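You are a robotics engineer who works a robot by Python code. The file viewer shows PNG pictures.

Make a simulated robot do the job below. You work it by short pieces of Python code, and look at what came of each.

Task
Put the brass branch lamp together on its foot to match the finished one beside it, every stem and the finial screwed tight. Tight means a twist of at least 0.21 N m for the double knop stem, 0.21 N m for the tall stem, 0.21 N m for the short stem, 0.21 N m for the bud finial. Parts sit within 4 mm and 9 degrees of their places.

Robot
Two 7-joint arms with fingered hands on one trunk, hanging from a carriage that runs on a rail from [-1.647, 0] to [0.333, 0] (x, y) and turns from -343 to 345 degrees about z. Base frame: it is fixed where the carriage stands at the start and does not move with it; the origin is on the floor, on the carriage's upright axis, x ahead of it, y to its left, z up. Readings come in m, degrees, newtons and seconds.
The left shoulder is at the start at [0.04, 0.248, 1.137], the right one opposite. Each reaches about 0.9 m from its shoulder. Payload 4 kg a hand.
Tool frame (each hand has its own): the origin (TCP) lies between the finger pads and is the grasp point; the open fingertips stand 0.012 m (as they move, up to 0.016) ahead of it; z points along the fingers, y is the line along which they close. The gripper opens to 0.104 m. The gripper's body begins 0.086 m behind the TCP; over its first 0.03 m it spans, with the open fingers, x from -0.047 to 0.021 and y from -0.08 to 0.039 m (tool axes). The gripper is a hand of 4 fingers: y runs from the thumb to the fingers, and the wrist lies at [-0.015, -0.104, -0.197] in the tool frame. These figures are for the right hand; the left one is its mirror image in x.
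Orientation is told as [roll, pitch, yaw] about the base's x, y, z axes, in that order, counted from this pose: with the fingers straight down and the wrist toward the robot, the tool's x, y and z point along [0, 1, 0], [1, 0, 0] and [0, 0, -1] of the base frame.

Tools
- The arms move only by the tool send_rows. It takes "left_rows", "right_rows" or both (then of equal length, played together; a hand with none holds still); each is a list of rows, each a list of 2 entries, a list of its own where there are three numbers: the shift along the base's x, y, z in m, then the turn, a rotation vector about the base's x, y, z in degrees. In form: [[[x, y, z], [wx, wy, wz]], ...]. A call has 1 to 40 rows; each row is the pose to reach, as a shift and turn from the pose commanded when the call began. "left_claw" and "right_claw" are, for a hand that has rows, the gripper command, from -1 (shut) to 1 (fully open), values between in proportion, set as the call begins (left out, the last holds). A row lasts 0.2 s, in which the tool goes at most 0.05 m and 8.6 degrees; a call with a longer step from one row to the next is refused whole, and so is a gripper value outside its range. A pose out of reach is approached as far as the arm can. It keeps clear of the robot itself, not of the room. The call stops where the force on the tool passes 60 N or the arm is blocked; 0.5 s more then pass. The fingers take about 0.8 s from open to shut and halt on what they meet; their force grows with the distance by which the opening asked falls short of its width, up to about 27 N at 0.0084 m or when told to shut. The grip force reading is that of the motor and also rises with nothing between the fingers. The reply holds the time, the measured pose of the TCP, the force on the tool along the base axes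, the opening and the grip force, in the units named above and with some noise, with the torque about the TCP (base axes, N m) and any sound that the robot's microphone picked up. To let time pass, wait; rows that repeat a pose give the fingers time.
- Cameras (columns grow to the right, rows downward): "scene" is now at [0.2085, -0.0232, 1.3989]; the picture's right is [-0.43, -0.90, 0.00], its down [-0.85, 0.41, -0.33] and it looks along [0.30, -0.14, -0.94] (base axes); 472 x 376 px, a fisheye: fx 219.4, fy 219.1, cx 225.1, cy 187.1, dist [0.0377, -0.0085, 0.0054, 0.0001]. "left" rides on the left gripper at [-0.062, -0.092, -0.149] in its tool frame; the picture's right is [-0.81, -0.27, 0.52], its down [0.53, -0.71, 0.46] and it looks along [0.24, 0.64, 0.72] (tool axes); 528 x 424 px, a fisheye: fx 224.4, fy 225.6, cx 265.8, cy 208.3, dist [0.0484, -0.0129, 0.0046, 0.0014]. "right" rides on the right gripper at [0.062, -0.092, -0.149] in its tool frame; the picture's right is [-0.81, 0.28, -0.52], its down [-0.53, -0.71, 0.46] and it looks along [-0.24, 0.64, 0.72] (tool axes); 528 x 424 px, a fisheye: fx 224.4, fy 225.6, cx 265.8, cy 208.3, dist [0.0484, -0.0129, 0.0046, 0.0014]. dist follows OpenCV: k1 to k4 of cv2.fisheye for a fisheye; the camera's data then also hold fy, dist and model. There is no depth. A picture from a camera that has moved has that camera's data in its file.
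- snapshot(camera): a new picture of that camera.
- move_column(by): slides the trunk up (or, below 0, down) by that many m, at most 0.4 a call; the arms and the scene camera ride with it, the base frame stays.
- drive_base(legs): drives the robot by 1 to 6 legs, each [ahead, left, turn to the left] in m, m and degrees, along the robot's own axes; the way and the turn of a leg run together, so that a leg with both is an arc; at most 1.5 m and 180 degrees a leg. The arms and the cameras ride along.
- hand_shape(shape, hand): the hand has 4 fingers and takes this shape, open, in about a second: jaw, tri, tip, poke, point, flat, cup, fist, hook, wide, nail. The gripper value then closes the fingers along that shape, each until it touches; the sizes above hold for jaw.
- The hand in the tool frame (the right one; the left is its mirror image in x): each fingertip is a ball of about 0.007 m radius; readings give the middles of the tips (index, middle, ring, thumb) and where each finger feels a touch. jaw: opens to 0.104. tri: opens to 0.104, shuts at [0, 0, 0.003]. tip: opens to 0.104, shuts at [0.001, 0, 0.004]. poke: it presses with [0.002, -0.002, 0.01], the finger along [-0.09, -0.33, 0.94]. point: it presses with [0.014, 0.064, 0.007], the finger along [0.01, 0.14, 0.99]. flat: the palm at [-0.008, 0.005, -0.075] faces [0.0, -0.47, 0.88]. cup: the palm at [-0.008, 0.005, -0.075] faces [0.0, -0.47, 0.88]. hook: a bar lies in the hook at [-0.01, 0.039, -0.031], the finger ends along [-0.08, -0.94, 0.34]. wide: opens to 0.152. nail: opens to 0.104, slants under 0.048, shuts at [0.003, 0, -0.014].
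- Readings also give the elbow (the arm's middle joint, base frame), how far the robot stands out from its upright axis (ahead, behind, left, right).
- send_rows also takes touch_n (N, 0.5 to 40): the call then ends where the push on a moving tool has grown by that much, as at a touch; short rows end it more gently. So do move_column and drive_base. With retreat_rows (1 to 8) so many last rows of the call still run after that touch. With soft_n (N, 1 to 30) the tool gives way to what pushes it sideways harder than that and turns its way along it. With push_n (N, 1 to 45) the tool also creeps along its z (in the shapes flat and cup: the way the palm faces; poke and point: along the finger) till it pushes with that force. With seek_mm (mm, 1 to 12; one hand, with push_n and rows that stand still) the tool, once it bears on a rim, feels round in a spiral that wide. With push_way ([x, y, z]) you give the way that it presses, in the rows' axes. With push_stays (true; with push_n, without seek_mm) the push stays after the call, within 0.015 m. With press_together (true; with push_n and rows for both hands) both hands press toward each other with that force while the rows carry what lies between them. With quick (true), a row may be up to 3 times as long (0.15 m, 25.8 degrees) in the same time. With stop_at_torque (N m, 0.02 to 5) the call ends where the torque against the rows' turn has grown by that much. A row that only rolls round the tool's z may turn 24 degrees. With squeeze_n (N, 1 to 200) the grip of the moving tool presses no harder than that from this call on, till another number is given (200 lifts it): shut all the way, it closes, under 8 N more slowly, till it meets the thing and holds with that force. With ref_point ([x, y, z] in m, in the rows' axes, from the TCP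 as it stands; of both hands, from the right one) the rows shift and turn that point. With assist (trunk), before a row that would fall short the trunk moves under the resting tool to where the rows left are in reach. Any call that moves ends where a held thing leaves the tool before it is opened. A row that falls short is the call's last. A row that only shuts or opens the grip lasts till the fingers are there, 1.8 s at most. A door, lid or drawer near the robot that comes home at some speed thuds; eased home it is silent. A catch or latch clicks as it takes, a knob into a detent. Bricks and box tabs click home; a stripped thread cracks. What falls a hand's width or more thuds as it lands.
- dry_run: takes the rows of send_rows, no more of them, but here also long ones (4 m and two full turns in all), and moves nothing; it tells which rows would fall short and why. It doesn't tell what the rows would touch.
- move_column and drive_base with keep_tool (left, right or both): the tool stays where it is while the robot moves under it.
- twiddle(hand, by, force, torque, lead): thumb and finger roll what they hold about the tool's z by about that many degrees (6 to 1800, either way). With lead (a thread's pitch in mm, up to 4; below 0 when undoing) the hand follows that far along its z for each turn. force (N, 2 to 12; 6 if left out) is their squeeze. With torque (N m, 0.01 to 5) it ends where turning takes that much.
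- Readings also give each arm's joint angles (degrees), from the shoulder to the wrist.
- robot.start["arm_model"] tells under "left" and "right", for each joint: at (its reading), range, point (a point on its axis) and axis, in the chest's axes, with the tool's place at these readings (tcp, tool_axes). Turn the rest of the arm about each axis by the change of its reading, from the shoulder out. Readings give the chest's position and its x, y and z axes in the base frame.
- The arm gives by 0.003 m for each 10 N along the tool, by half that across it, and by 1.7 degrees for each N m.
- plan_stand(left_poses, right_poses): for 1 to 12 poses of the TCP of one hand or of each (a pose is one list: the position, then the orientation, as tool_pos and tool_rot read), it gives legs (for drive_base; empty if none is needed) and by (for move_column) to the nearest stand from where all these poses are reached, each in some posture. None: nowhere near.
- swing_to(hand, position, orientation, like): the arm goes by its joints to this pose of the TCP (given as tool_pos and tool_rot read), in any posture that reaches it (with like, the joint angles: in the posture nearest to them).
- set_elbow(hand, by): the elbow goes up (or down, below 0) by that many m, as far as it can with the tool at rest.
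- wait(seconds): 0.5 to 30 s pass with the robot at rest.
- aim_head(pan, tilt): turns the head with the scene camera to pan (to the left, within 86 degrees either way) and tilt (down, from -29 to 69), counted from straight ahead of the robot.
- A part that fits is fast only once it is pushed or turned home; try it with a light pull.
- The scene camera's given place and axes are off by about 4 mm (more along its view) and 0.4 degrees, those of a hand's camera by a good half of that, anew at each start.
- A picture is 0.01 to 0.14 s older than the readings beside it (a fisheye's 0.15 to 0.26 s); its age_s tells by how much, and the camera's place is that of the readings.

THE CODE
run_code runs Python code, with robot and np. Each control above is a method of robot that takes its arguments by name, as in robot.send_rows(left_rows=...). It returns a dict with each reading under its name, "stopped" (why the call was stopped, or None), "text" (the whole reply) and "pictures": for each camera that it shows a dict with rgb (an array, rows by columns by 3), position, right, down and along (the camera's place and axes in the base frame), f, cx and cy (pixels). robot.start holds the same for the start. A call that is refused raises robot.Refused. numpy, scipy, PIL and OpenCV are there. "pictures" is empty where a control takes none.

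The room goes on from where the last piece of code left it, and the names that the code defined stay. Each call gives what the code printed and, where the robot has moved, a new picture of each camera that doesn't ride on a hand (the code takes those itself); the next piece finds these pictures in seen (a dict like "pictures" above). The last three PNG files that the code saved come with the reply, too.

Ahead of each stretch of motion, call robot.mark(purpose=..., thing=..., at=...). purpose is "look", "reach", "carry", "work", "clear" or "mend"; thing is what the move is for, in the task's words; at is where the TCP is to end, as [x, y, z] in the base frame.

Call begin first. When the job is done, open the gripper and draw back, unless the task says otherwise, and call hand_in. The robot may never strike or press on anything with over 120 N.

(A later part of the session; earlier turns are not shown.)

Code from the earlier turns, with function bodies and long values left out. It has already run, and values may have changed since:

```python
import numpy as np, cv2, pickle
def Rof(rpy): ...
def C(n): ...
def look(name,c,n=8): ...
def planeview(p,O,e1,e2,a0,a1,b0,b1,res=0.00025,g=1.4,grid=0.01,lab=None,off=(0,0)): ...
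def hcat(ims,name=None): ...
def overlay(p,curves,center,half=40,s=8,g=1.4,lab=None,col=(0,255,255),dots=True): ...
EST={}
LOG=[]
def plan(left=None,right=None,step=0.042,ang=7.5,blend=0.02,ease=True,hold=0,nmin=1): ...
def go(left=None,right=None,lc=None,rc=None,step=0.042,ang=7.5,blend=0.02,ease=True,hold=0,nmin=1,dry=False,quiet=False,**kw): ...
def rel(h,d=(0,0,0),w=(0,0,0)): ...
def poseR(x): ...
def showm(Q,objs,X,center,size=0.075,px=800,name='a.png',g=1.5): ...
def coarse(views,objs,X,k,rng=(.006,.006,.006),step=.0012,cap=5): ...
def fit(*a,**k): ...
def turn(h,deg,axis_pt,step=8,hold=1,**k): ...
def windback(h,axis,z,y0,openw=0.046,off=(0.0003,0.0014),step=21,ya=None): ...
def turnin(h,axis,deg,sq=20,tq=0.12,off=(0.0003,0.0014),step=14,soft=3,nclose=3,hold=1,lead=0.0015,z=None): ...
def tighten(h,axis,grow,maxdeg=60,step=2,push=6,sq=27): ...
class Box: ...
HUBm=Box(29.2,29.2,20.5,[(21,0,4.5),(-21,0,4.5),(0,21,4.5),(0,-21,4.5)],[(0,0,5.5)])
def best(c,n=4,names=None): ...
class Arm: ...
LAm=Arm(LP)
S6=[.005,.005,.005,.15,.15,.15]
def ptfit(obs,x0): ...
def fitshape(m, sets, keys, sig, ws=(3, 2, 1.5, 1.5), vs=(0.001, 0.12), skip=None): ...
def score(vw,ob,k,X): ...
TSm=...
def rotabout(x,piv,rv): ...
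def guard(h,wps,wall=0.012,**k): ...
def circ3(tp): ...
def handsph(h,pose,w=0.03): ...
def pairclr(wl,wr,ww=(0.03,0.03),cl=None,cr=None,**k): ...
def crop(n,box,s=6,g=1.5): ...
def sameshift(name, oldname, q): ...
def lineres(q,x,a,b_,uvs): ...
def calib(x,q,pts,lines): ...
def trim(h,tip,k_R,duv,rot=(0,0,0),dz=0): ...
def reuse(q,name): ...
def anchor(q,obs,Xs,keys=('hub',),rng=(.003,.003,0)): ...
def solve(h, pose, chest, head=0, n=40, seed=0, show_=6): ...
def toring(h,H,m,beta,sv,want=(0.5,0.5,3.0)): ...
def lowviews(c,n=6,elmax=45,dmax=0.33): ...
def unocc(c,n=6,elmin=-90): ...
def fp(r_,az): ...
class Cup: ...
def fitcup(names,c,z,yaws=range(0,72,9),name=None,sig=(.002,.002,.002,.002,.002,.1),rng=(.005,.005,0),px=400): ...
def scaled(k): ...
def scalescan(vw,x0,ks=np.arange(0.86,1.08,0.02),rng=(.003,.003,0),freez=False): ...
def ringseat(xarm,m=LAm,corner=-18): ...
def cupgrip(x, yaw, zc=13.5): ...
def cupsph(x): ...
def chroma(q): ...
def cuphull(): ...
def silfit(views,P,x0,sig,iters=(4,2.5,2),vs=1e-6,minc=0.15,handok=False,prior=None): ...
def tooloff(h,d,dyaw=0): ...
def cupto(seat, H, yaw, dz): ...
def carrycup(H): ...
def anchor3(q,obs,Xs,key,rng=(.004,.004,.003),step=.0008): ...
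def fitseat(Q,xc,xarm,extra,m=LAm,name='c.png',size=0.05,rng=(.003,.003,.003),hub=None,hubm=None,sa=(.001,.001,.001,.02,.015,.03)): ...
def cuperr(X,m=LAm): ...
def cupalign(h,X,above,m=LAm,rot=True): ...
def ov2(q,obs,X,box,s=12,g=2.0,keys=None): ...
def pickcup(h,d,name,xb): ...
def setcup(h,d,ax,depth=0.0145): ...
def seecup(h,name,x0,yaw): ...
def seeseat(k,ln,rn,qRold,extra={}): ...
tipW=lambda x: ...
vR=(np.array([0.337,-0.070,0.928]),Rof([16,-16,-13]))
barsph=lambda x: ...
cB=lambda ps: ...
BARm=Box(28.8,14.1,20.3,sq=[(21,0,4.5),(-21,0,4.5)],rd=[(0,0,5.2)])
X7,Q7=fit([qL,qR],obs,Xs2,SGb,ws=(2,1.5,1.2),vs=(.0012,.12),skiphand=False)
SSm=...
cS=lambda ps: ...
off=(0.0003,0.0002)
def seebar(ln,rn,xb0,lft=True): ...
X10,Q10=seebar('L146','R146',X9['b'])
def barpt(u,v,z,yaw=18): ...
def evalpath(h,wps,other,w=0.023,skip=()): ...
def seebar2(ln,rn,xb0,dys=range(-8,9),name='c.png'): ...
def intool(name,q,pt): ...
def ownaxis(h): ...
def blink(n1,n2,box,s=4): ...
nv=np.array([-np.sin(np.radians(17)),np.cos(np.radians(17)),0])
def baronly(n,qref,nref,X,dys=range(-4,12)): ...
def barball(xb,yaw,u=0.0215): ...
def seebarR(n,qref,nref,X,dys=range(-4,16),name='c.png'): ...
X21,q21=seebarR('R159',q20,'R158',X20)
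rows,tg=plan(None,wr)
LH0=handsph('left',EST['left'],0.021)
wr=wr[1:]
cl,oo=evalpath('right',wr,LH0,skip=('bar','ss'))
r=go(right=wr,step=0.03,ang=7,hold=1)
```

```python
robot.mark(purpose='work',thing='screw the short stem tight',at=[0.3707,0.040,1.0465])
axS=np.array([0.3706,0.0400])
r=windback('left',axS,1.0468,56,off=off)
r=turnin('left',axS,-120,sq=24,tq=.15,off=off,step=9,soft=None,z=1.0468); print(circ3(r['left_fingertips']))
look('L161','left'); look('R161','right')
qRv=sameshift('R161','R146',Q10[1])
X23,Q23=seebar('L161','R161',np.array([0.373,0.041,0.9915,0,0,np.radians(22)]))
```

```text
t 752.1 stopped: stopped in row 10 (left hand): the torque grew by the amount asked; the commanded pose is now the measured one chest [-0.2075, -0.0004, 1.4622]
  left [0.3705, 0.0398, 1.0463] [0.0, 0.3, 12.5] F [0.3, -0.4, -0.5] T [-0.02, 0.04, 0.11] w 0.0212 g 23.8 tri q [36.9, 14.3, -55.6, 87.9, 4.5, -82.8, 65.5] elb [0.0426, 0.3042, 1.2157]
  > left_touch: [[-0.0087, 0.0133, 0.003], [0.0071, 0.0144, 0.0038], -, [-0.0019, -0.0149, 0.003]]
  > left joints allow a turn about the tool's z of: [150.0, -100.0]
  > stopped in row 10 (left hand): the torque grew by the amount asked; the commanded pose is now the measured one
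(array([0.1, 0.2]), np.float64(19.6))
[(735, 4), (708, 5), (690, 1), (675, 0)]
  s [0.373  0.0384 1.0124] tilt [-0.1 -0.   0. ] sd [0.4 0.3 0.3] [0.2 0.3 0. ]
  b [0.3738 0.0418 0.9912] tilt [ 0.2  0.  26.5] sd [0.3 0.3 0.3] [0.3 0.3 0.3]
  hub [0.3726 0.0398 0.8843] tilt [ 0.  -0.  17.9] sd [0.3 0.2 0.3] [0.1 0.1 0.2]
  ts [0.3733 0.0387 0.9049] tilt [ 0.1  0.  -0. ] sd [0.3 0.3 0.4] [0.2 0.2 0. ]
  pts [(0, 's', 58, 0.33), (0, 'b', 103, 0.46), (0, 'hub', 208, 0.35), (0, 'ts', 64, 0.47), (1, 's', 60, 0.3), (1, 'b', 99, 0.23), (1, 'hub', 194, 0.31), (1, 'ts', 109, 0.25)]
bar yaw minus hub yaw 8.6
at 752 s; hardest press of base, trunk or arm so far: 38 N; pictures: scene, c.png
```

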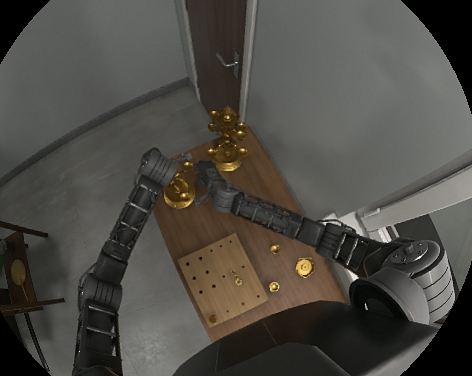

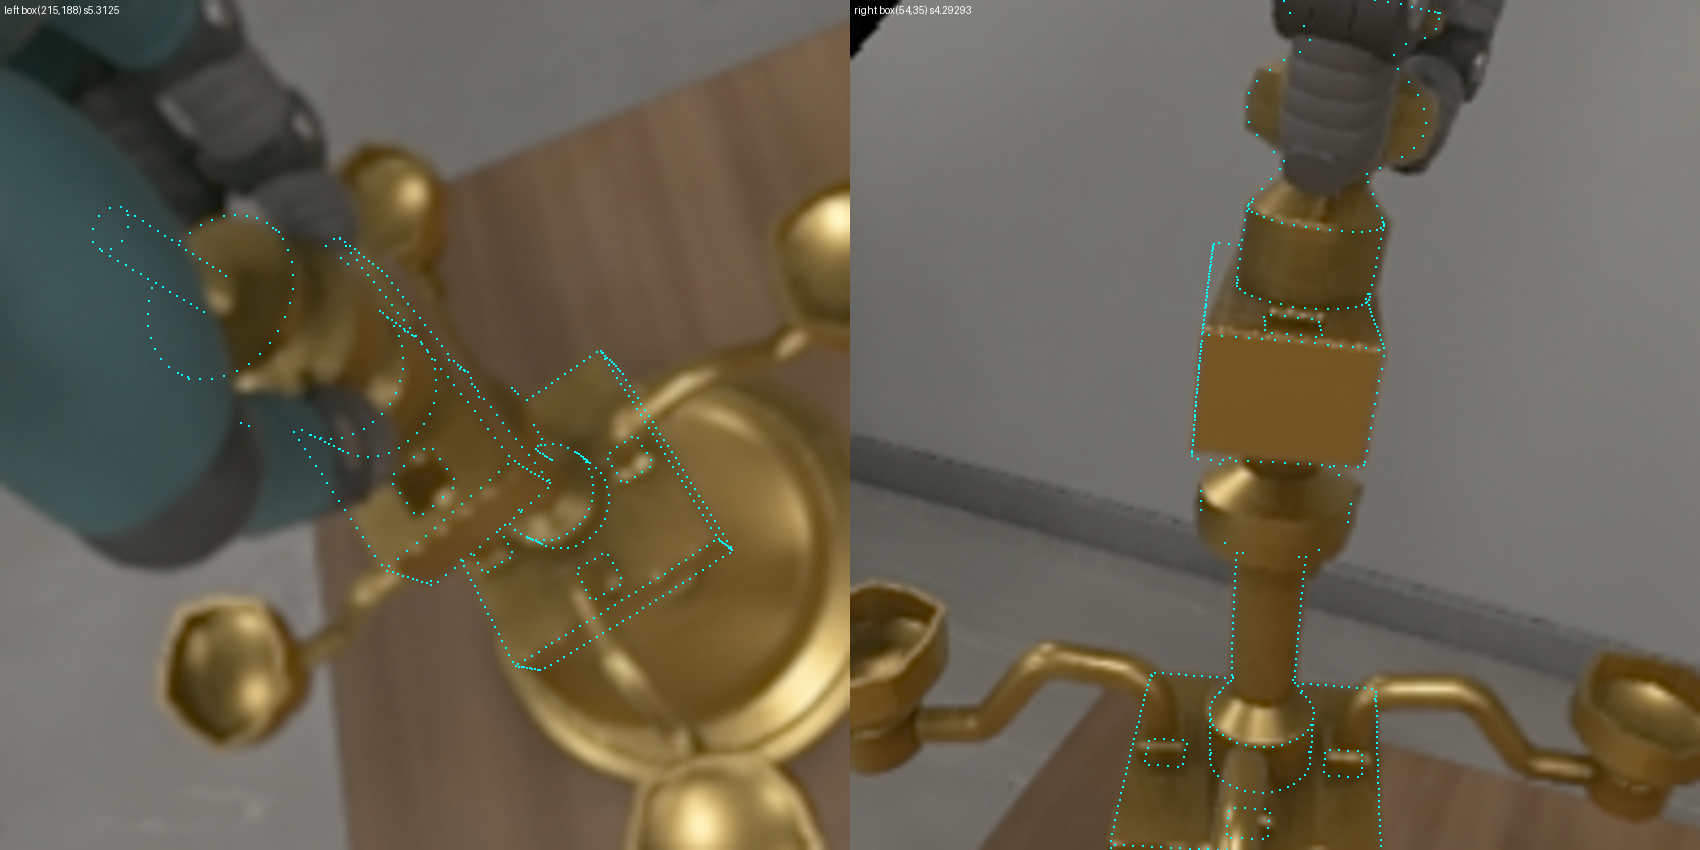

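```python
ob={'s':SSm,'b':BARm,'hub':HUBm,'ts':TSm}
def baryaw(Q,X,yaws,name='c.png'):
    out=[]
    for y in yaws:
        Xs=dict(X); Xs['b']=np.r_[X['b'][:2],0.9915,0,0,np.radians(y)]; Xs=coarse(Q,ob,Xs,'b',rng=(.002,.002,0),step=.0005)
        out.append((round(score(Q,ob,'b',Xs)),y,Xs['b']))
    print([(a,b,np.round(c[:2],4).tolist()) for a,b,c in out])
    ims=[showm([Q[-1]],{'s':SSm,'b':BARm},{'s':X['s'],'b':c},np.array([0.3728,0.0396,1.005]),size=0.04,px=450,name=None) for a,b,c in out[::2]]
    hcat(ims,name)
baryaw(Q23,X23,range(19,27))
```

```text
[(617, 19, [0.3758, 0.0398]), (645, 20, [0.3758, 0.0398]), (681, 21, [0.3758, 0.0403]), (698, 22, [0.3753, 0.0403]), (676, 23, [0.3753, 0.0408]), (663, 24, [0.3748, 0.0408]), (642, 25, [0.3748, 0.0413]), (698, 26, [0.3748, 0.0423])]
at 752 s; hardest press of base, trunk or arm so far: 38 N; pictures: c.png
```

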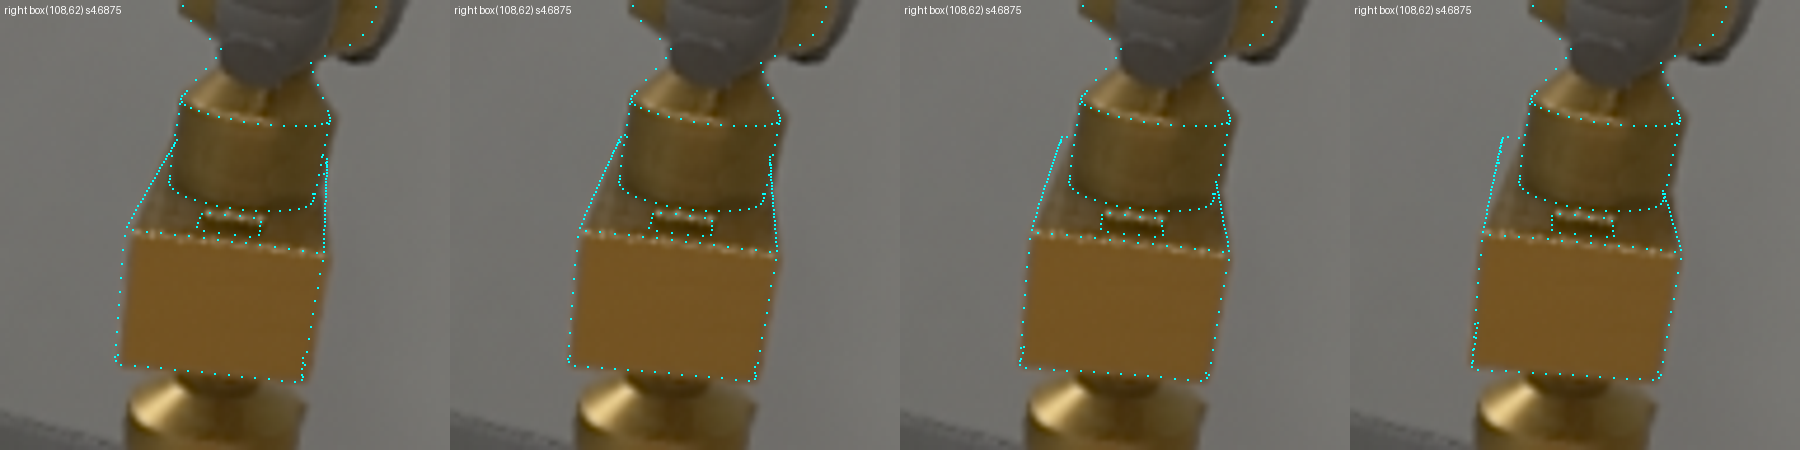

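```python
r=tighten('left',ownaxis('left'),0.23,maxdeg=26,step=2,push=None,sq=27); print(circ3(r['left_fingertips']))
look('L162','left',n=4); look('R162','right',n=4)
X24,Q24=seebar('L162','R162',np.array([0.3745,0.0403,0.9915,0,0,np.radians(18)]))
```

```text
t 756.8 stopped: None chest [-0.2078, -0.0006, 1.4622]
  left [0.3702, 0.0395, 1.0462] [0.0, 0.2, -13.2] F [-3.7, -2.2, 0.6] T [0.01, -0.03, 0.28] w 0.0211 g 26.6 tri q [38.1, 21.7, -56.6, 90.9, 18.7, -67.8, 42.5] elb [0.0414, 0.3437, 1.2285]
  > left_touch: [[-0.0068, 0.0124, 0.0037], [0.007, 0.0137, 0.003], -, [-0.0001, -0.0149, 0.0032]]
  > left joints allow a turn about the tool's z of: [120.0, -120.0]
(array([1.5, 0. ]), np.float64(19.2))
[(611, -5), (606, 3), (593, -3), (593, 4)]
  s [0.3724 0.0383 1.0121] tilt [ 0.1 -0.2  0. ] sd [0.4 0.3 0.3] [0.2 0.3 0. ]
  b [0.3745 0.0392 0.9915] tilt [ 0.  -0.1 11.9] sd [0.4 0.3 0.3] [0.3 0.3 0.3]
  hub [0.3729 0.0399 0.8843] tilt [-0. -0. 17.] sd [0.3 0.2 0.3] [0.1 0.1 0.2]
  ts [0.3729 0.0389 0.9048] tilt [-0.  0. -0.] sd [0.3 0.3 0.3] [0.2 0.2 0. ]
  pts [(0, 's', 54, 0.38), (0, 'b', 96, 0.42), (0, 'hub', 171, 0.33), (0, 'ts', 55, 0.38), (1, 's', 97, 0.32), (1, 'b', 63, 0.33), (1, 'hub', 192, 0.3), (1, 'ts', 114, 0.32)]
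bar yaw minus hub yaw -5.1
at 757 s; hardest press of base, trunk or arm so far: 38 N; pictures: scene, c.png
```

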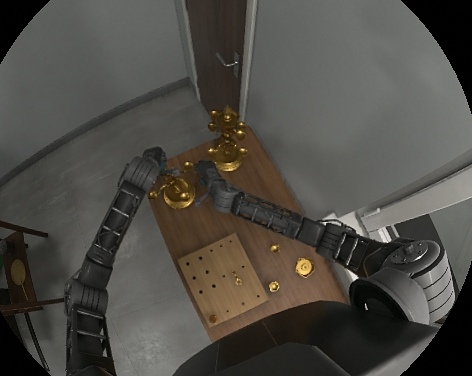

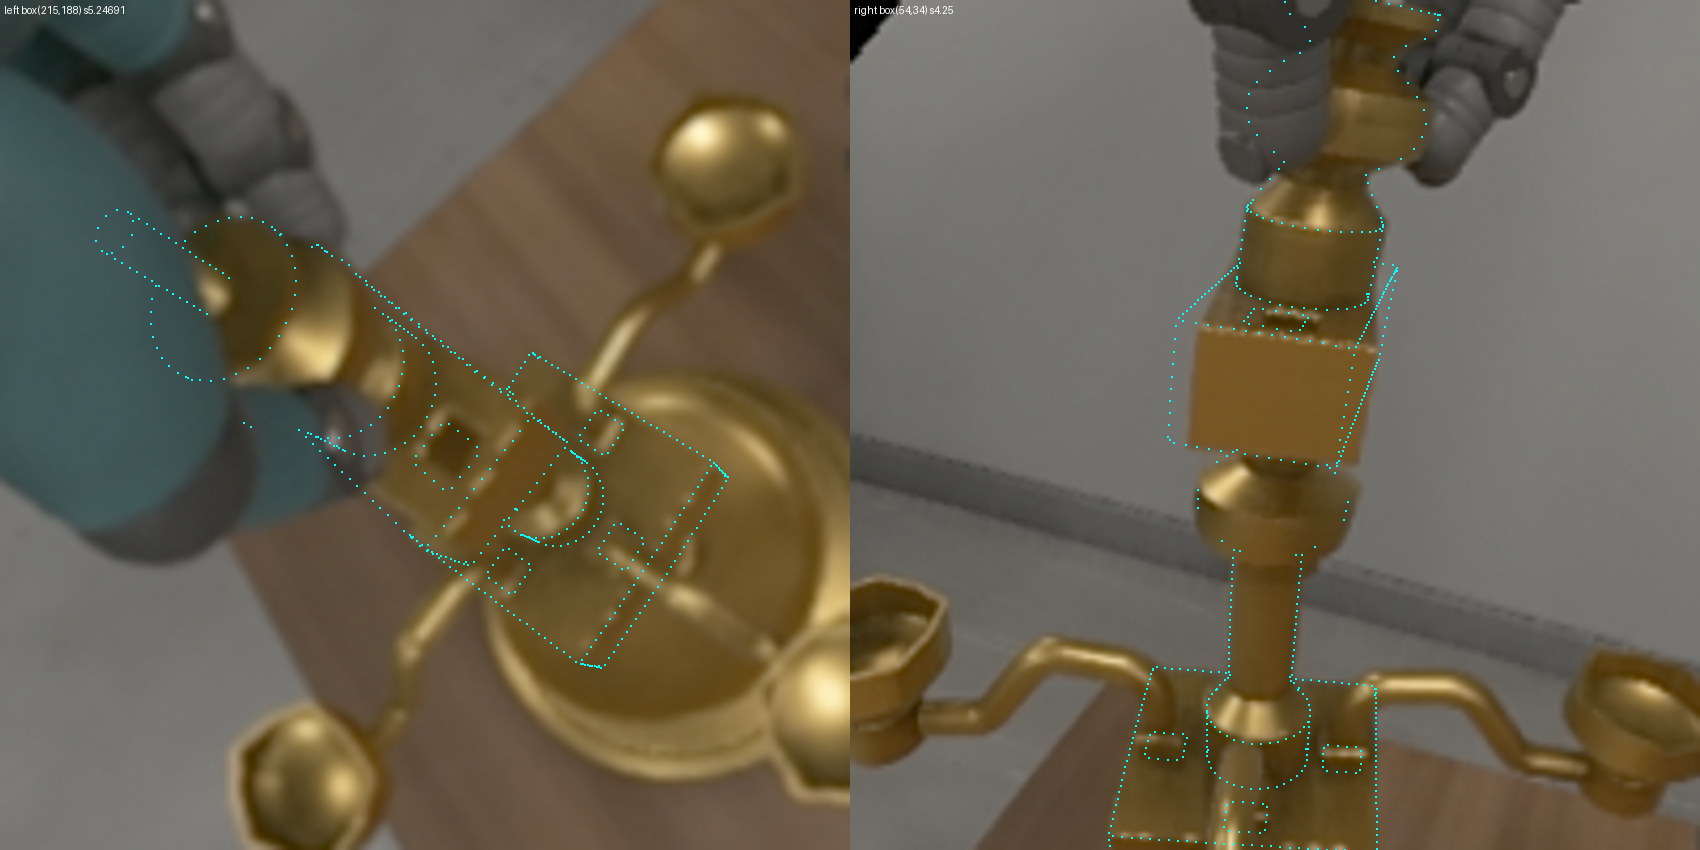

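```python
Xt=dict(X24); Xt['b']=np.array([0.375,0.0398,0.9915,0,0,0]); baryaw(Q24,Xt,range(16,24))
for r in LOG:
    t=r['clock']
    if 310<t<325: print(round(t,1),'L',np.round(r['left_tool_pos'],4),round(r['left_tool_rot'][2],1),'F',r['left_force'],'T',r['left_torque'],'w',r['left_width'],r['left_finger_force'],(r['stopped'] or '')[:20])
```

```text
[(656, 16, [0.376, 0.0393]), (574, 17, [0.376, 0.0393]), (561, 18, [0.376, 0.0398]), (606, 19, [0.376, 0.0403]), (610, 20, [0.3755, 0.0403]), (598, 21, [0.3755, 0.0408]), (579, 22, [0.3755, 0.0413]), (552, 23, [0.3755, 0.0418])]
311.1 L [0.369  0.0412 0.9725] -16.9 F [-1.5, 0.1, 0.1] T [0.03, -0.06, 0.09] w 0.0222 19.6 stopped in row 11 (l
314.0 L [0.3703 0.0403 0.9723] -28.3 F [-2.3, 0.0, 1.2] T [0.0, -0.03, 0.29] w 0.0214 27.1 stopped in row 7 (le
315.1 L [0.3704 0.0402 0.972 ] -31.2 F [-3.3, 1.4, 6.3] T [0.04, 0.05, 0.35] w 0.0216 27.3 
318.1 L [0.3703 0.0403 0.9722] -31.7 F [-0.8, 0.0, -0.1] T [-0.02, 0.01, 0.04] w 0.0472 0.0 
321.2 L [0.1726 0.1287 0.8269] -87.5 F [0.3, 0.4, 0.9] T [0.01, 0.0, 0.01] w 0.0472 0.2 
323.5 L [0.1595 0.1274 0.796 ] -87.5 F [-0.9, -0.1, 0.7] T [0.0, 0.02, -0.01] w 0.0265 0.1
at 757 s; hardest press of base, trunk or arm so far: 38 N; pictures: c.png
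```

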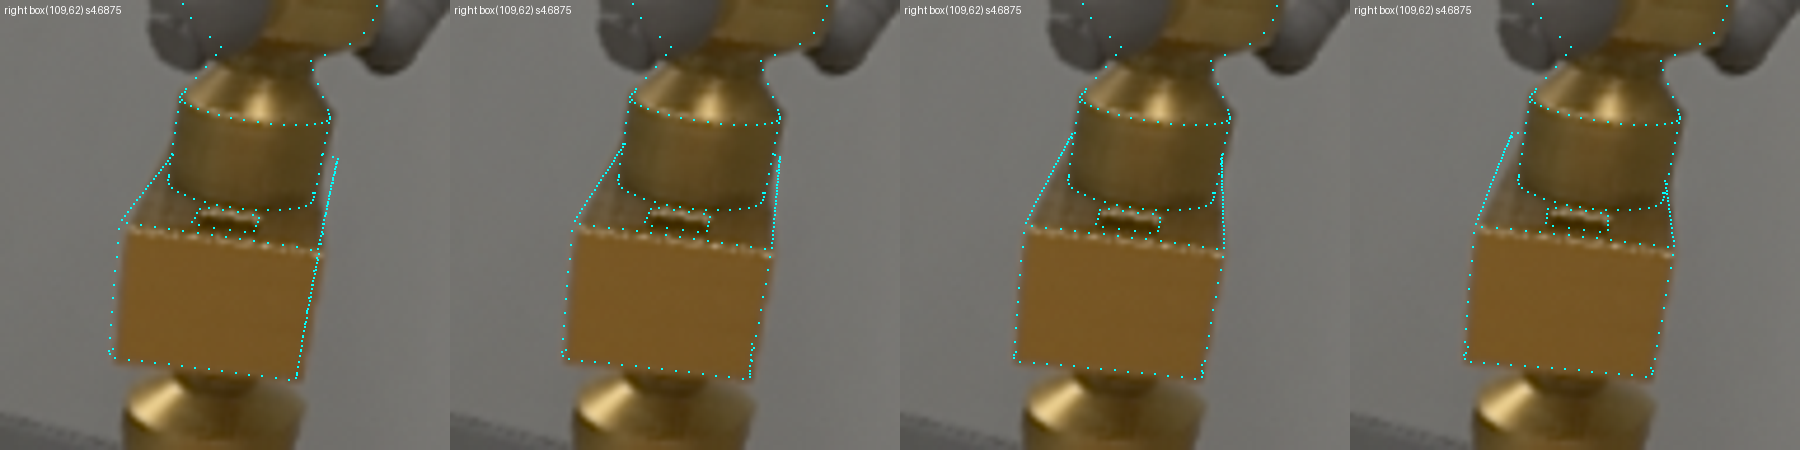

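```python
r=tighten('left',ownaxis('left'),0.2,maxdeg=10,step=2,push=None,sq=27); print(circ3(r['left_fingertips']))
look('L163','left',n=4); look('R163','right',n=4)
Q25=[anchor3(sameshift('L163','L162',Q24[0]),ob,X24,'hub',rng=(.003,.003,0),step=.0006),anchor3(reuse(Q24[1],'R163'),ob,X24,'hub',rng=(.001,.002,.001),step=.0005)]
baryaw(Q25,Xt,range(15,23))
```

```text
t 758.1 stopped: None chest [-0.2077, -0.0005, 1.4622]
  left [0.3701, 0.0396, 1.0462] [-0.1, 0.2, -22.8] F [-3.6, -1.0, 0.9] T [-0.01, 0.01, 0.36] w 0.0211 g 28.0 tri q [39.2, 23.9, -57.1, 90.5, 26.1, -62.8, 32.1] elb [0.0446, 0.3523, 1.2339]
  > left_touch: [[-0.0072, 0.0133, 0.0039], [0.0079, 0.0132, 0.0031], -, [-0.0013, -0.0139, 0.0035]]
  > left joints allow a turn about the tool's z of: [110.0, -130.0]
(array([1.5, 0. ]), np.float64(19.2))
[(633, 15, [0.377, 0.0388]), (705, 16, [0.377, 0.0393]), (648, 17, [0.377, 0.0393]), (620, 18, [0.377, 0.0398]), (645, 19, [0.377, 0.0403]), (644, 20, [0.3765, 0.0408]), (615, 21, [0.377, 0.0413]), (584, 22, [0.377, 0.0418])]
at 758 s; hardest press of base, trunk or arm so far: 38 N; pictures: scene, c.png
```

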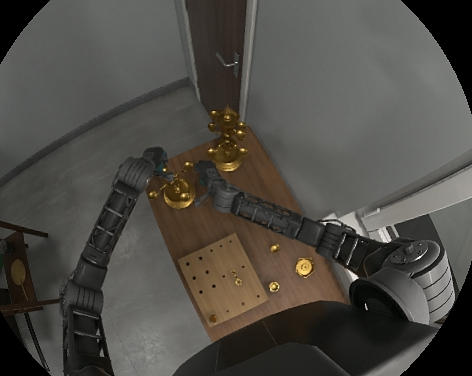

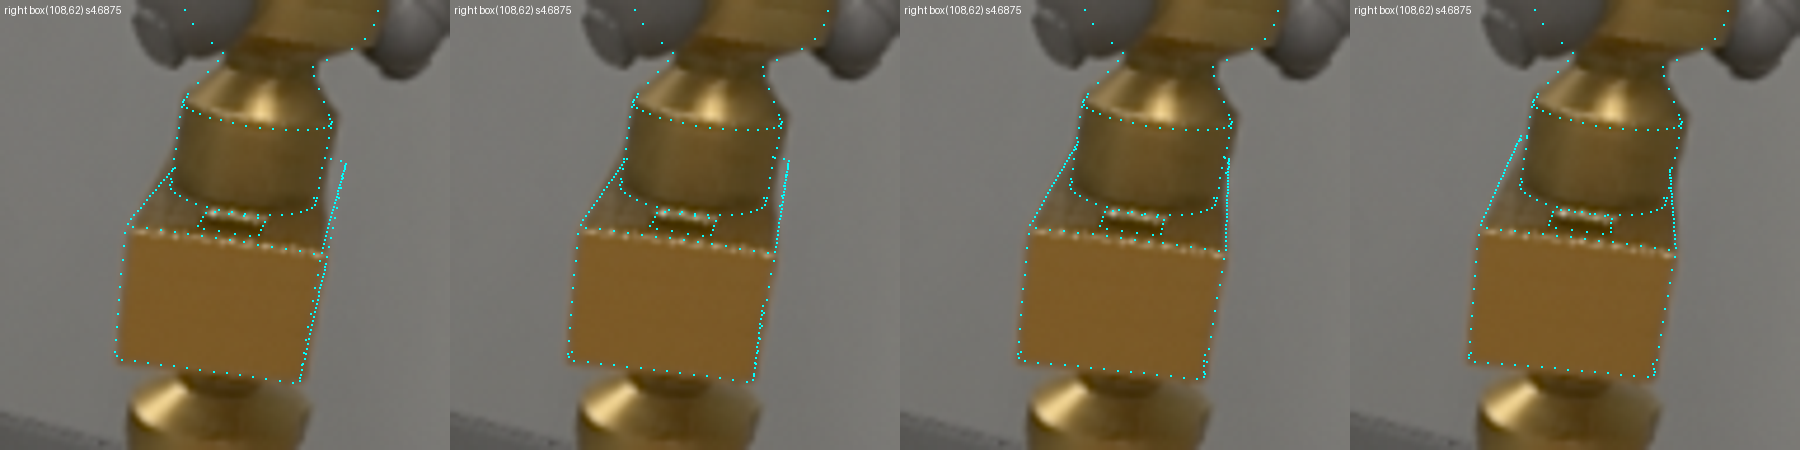

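```python
c1=np.array([-0.076,-0.030,0.795]); c2=np.array([0.08,-0.33,0.775])
u1=[t for t in best(c1,600) if t[0]<0.3]; print([(float(t[0]),)+t[1:] for t in u1][:30])
u2=[t for t in best(c2,600) if t[0]<0.36]; print([(float(t[0]),)+t[1:] for t in u2][:30])
```

```text
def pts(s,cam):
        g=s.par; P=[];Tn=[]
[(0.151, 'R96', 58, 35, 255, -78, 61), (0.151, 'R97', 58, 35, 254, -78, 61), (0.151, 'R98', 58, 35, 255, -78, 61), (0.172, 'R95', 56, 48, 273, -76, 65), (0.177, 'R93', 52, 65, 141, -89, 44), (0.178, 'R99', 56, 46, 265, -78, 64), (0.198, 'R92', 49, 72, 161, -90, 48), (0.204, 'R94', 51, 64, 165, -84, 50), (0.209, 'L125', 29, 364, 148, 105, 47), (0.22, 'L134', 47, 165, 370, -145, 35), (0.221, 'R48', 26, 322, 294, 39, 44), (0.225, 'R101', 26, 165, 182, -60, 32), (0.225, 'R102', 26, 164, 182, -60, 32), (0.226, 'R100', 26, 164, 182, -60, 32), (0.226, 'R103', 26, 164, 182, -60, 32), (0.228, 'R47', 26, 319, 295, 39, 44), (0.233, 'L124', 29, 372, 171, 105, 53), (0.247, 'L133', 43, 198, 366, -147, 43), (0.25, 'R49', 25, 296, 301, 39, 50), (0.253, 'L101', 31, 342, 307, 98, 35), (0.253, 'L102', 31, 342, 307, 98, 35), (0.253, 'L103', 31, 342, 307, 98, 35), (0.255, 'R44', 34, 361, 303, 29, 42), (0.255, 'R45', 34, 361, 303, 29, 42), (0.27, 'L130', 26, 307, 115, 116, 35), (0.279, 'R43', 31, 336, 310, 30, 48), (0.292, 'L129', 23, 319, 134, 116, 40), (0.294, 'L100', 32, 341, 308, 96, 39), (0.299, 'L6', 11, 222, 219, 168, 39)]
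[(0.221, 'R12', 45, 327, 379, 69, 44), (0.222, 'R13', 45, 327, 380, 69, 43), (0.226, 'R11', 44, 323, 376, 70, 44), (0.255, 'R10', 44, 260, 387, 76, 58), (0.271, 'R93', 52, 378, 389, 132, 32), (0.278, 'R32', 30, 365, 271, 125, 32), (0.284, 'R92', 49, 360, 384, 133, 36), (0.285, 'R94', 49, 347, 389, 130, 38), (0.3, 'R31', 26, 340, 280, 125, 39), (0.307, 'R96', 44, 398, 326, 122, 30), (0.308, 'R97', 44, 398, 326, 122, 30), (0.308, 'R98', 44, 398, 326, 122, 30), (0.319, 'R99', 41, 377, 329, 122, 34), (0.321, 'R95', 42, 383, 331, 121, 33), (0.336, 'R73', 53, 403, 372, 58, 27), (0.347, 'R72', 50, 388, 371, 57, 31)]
at 758 s; hardest press of base, trunk or arm so far: 38 N; pictures: none, as the robot has not moved
```

```python
def ov(n,c,size=0.06,px=450):
    q=C(n); half=max(12,int(size/np.linalg.norm(q['position']-c)*q['f'])); return overlay(q,[],c,half,px/2/half,g=1.5,lab=n)
hcat([ov(n,c1,0.05) for n in('R96','R93','L125','R101')],'b.png')
hcat([ov(n,c2,0.05) for n in('R12','R10','R93','R32')],'c.png')
```

```text
at 758 s; hardest press of base, trunk or arm so far: 38 N; pictures: b.png, c.png
```

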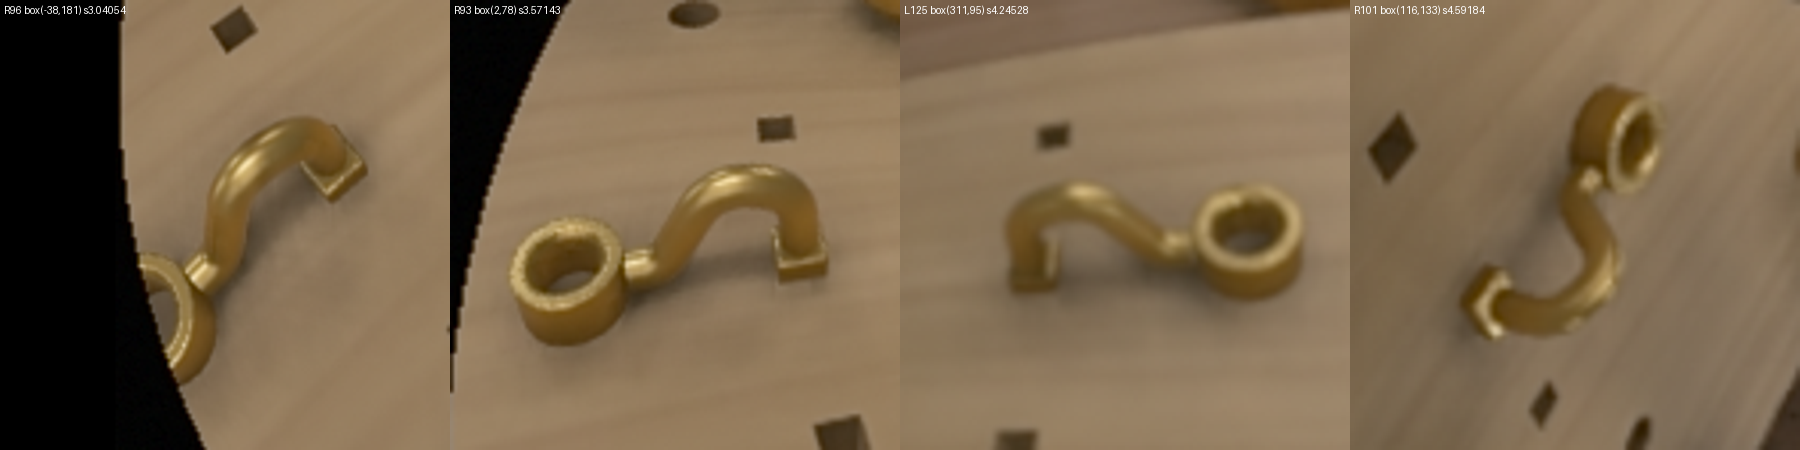

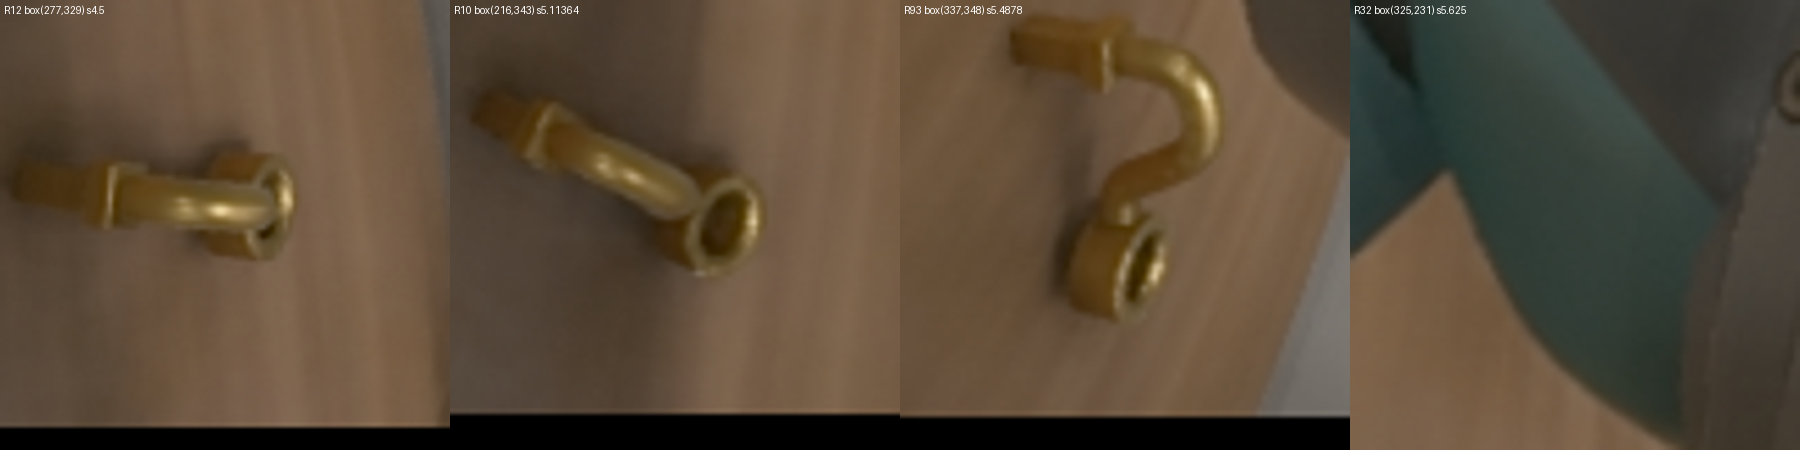

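```python
ims=[planeview(C(n),[-0.051,-0.030,0.783],[-1,0,0],[0,0,1],-0.015,0.075,-0.02,0.04,res=0.00015,lab=n) for n in('R93','L125','L101')]
hcat(ims,'b.png')
a=np.radians(20); q=reuse(Q7[1],'R138')
ims=[planeview(qq,[0.4385,-0.2402,1.0125],[np.cos(a),np.sin(a),0],[0,0,1],-0.0,0.1,-0.01,0.055,res=0.00015,lab=n) for n,qq in(('R138',q),('R88',C('R88')))]
hcat(ims,'c.png')
```

```text
at 758 s; hardest press of base, trunk or arm so far: 38 N; pictures: b.png, c.png
```

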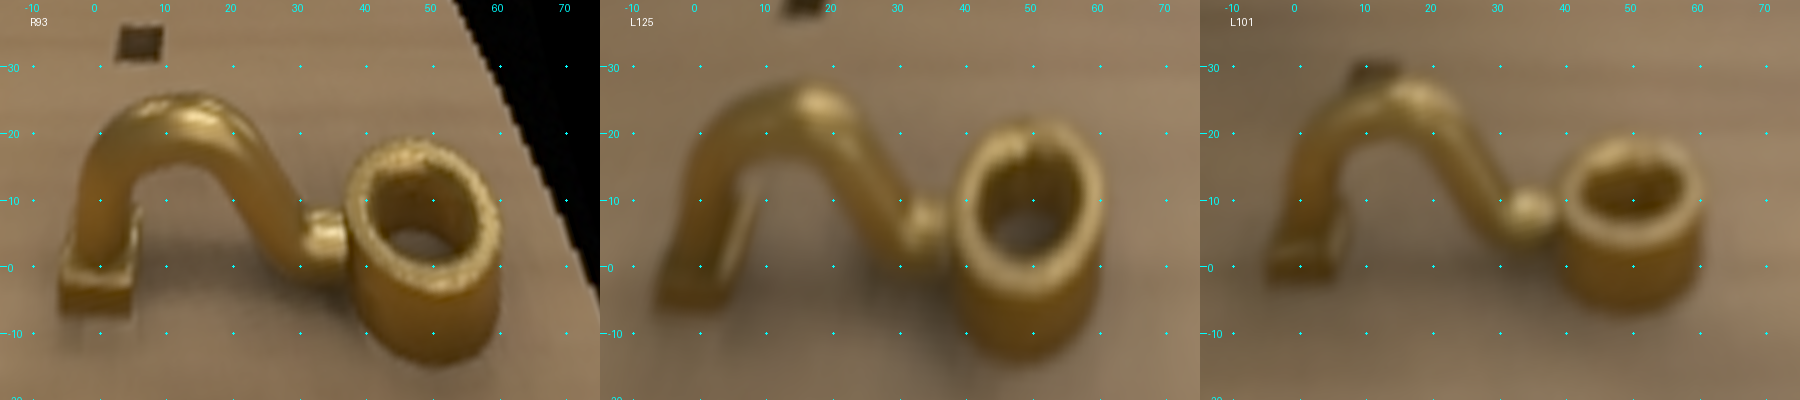

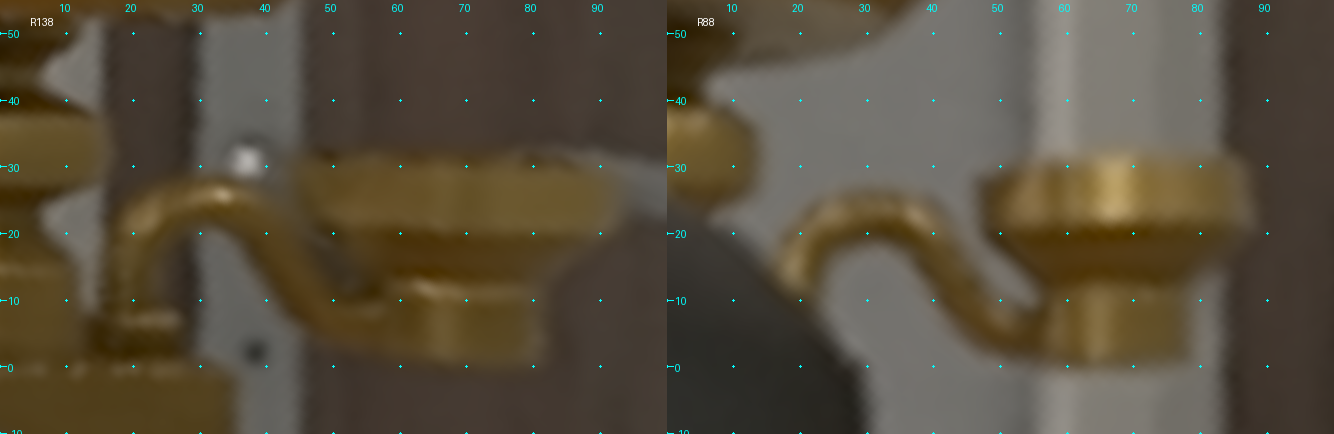

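```python
par=dict(LAm.par); 
for k in list(par):
    if k[0] in'uw' and k[1:].isdigit(): del par[k]
cl=[(0,13),(1.5,18),(6,22.3),(12.5,23.5),(18,21.5),(22,17),(28,8.5),(32,6)]
par['np']=len(cl)
for i,(u,w) in enumerate(cl): par['u%d'%i]=u; par['w%d'%i]=w
par['uc']=49.5; par['r']=3.8; par['ns']=[4,3,3,3,3,3,6,2,3]
SAm=Arm(par)
x1=np.array([-0.051,-0.030,0.783,0,0,np.pi]); x1=rotabout(x1,(0,0,0),[0,2,0])
vw1=[C(n) for n in('R93','L125','R101','L101','R48')]
vw1=[anchor3(q,{'a':SAm},{'a':x1},'a',rng=(.005,.005,0),step=.0007) for q in vw1]
print(S6)
o=fitshape(SAm,[(x1,vw1)],['u1','w1','u2','w2','w3','u4','w4','u5','u6','w7','uc','r'],[1,1,1,1,1,1,1,1,1,1,1,.3])
xS1=o[0][0]; print(np.round(xS1[:3],4),np.round(np.degrees(xS1[3:]),1))
showm(o[0][1][:4],{'a':SAm},{'a':xS1},c1,size=0.05,px=450,name='b.png')
```

```text
[0.005, 0.005, 0.005, 0.15, 0.15, 0.15]
{'u1': 1.8, 'w1': 17.8, 'u2': 6.2, 'w2': 21.4, 'w3': 22.6, 'u4': 17.5, 'w4': 21.1, 'u5': 21.1, 'u6': 27.0, 'w7': 6.0, 'uc': 48.3, 'r': 3.9}
[-0.0516 -0.0308  0.7832] [ -2.6  -2.4 179.5]
at 758 s; hardest press of base, trunk or arm so far: 38 N; pictures: b.png
```

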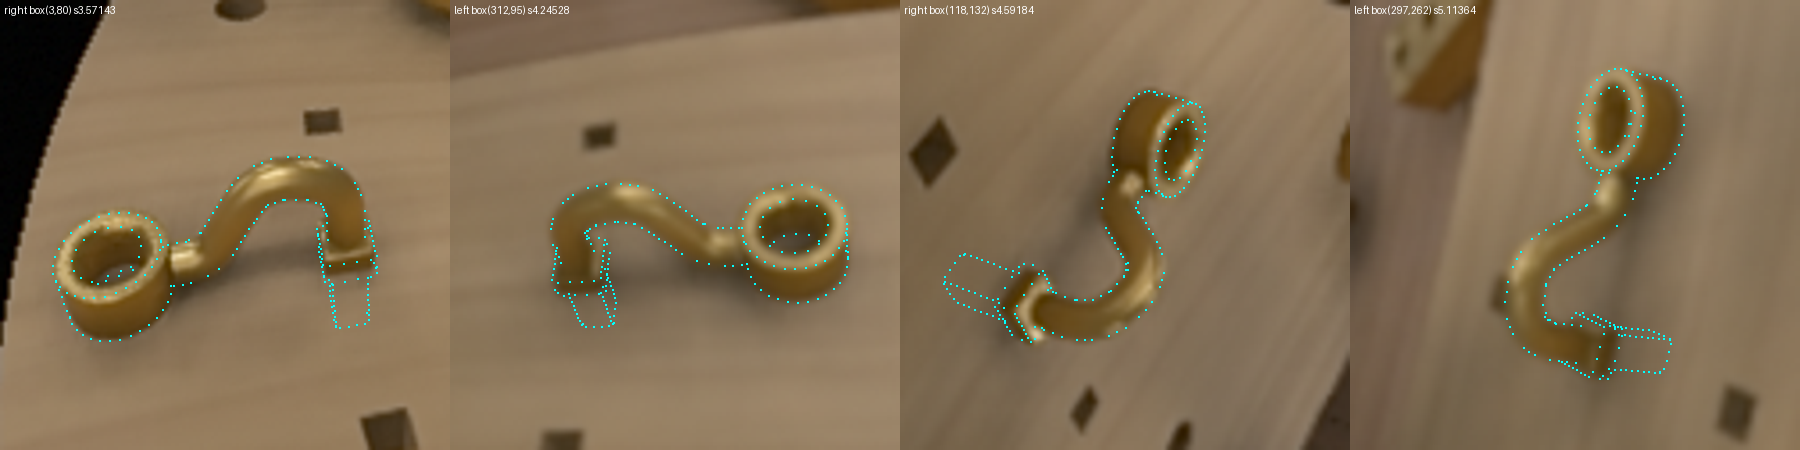

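```python
vw2=[C(n) for n in('R12','R10','R93')]
# hand-picked: ring top centre, collar top centre, peg tip
def uvb(box,s,px,py,i=0): return (box[0]+(px-450*i)/s-.5,box[1]+py/s-.5)
obs_=[(vw2[0],(48.3,0,12.2),uvb((277,329),4.5,270,208)),(vw2[0],(0,0,-17.6),uvb((277,329),4.5,18,184)),(vw2[0],(0,0,3.8),uvb((277,329),4.5,125,197)),
(vw2[1],(48.3,0,12.2),uvb((216,343),5.11364,727,226,1)),(vw2[1],(0,0,-17.6),uvb((216,343),5.11364,487,108,1)),(vw2[1],(0,0,3.8),uvb((216,343),5.11364,552,138,1)),
(vw2[2],(48.3,0,12.2),uvb((337,348),5.4878,1140,272,2)),(vw2[2],(0,0,-17.6),uvb((337,348),5.4878,1015,44,2)),(vw2[2],(0,0,3.8),uvb((337,348),5.4878,1115,54,2)),(vw2[2],(12.5,0,22.6),uvb((337,348),5.4878,1203,120,2))]
x2=ptfit(obs_,np.array([0.09,-0.31,0.775,0,0,-2.2]))
print(np.round(poseR(x2),2))
vw2=[anchor3(q,{'a':SAm},{'a':x2},'a',rng=(.004,.004,0),step=.0007) for q in vw2]
Xa,Qa=fit(vw2,{'a':SAm},{'a':x2},{'a':[.003,.003,.003,.1,.1,.1]},ws=(2.5,2,1.5,1.2),vs=(.002,.15)); xS2=Xa['a']
R=poseR(xS2); print(np.round(R,2),'ring',xS2[:3]+R@[0.0483,0,0.0065],'tip',xS2[:3]+R@[0,0,-0.0176],'az',np.degrees(np.arctan2(R[1,0],R[0,0])),'pitch',np.degrees(np.arcsin(-R[2,0])))
showm(Qa,{'a':SAm},Xa,xS2[:3]+R@[0.025,0,0],size=0.05,px=500,name='b.png')
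```

```text
[ 0.0959 -0.2972  0.7766] [  19.1   -3.9 -108.7] [-0.9 -0.2 -1.4 -0.3 -2.7 -0.8  1.5  0.7 -0.1  1.4  1.5  0.7  0.9  0.4  0.6 -1.5  0.5  0.1  0.9  1.8]
[[-0.31  0.95 -0.07]
 [-0.89 -0.31 -0.33]
 [-0.33 -0.04  0.94]]
  a [ 0.0965 -0.2994  0.774 ] tilt [  19.    -5.  -109.1] sd [1.1 1.2 1.3] [0.3 0.3 0.2]
  pts [(0, 'a', 178, 0.26), (1, 'a', 168, 0.32), (2, 'a', 195, 0.29)]
[[-0.31  0.95 -0.09]
 [-0.89 -0.32 -0.33]
 [-0.34 -0.03  0.94]] ring [ 0.0808 -0.3444  0.7639] tip [ 0.098  -0.2936  0.7575] az -109.39021242997696 pitch 19.593907686296735
at 758 s; hardest press of base, trunk or arm so far: 38 N; pictures: b.png
```

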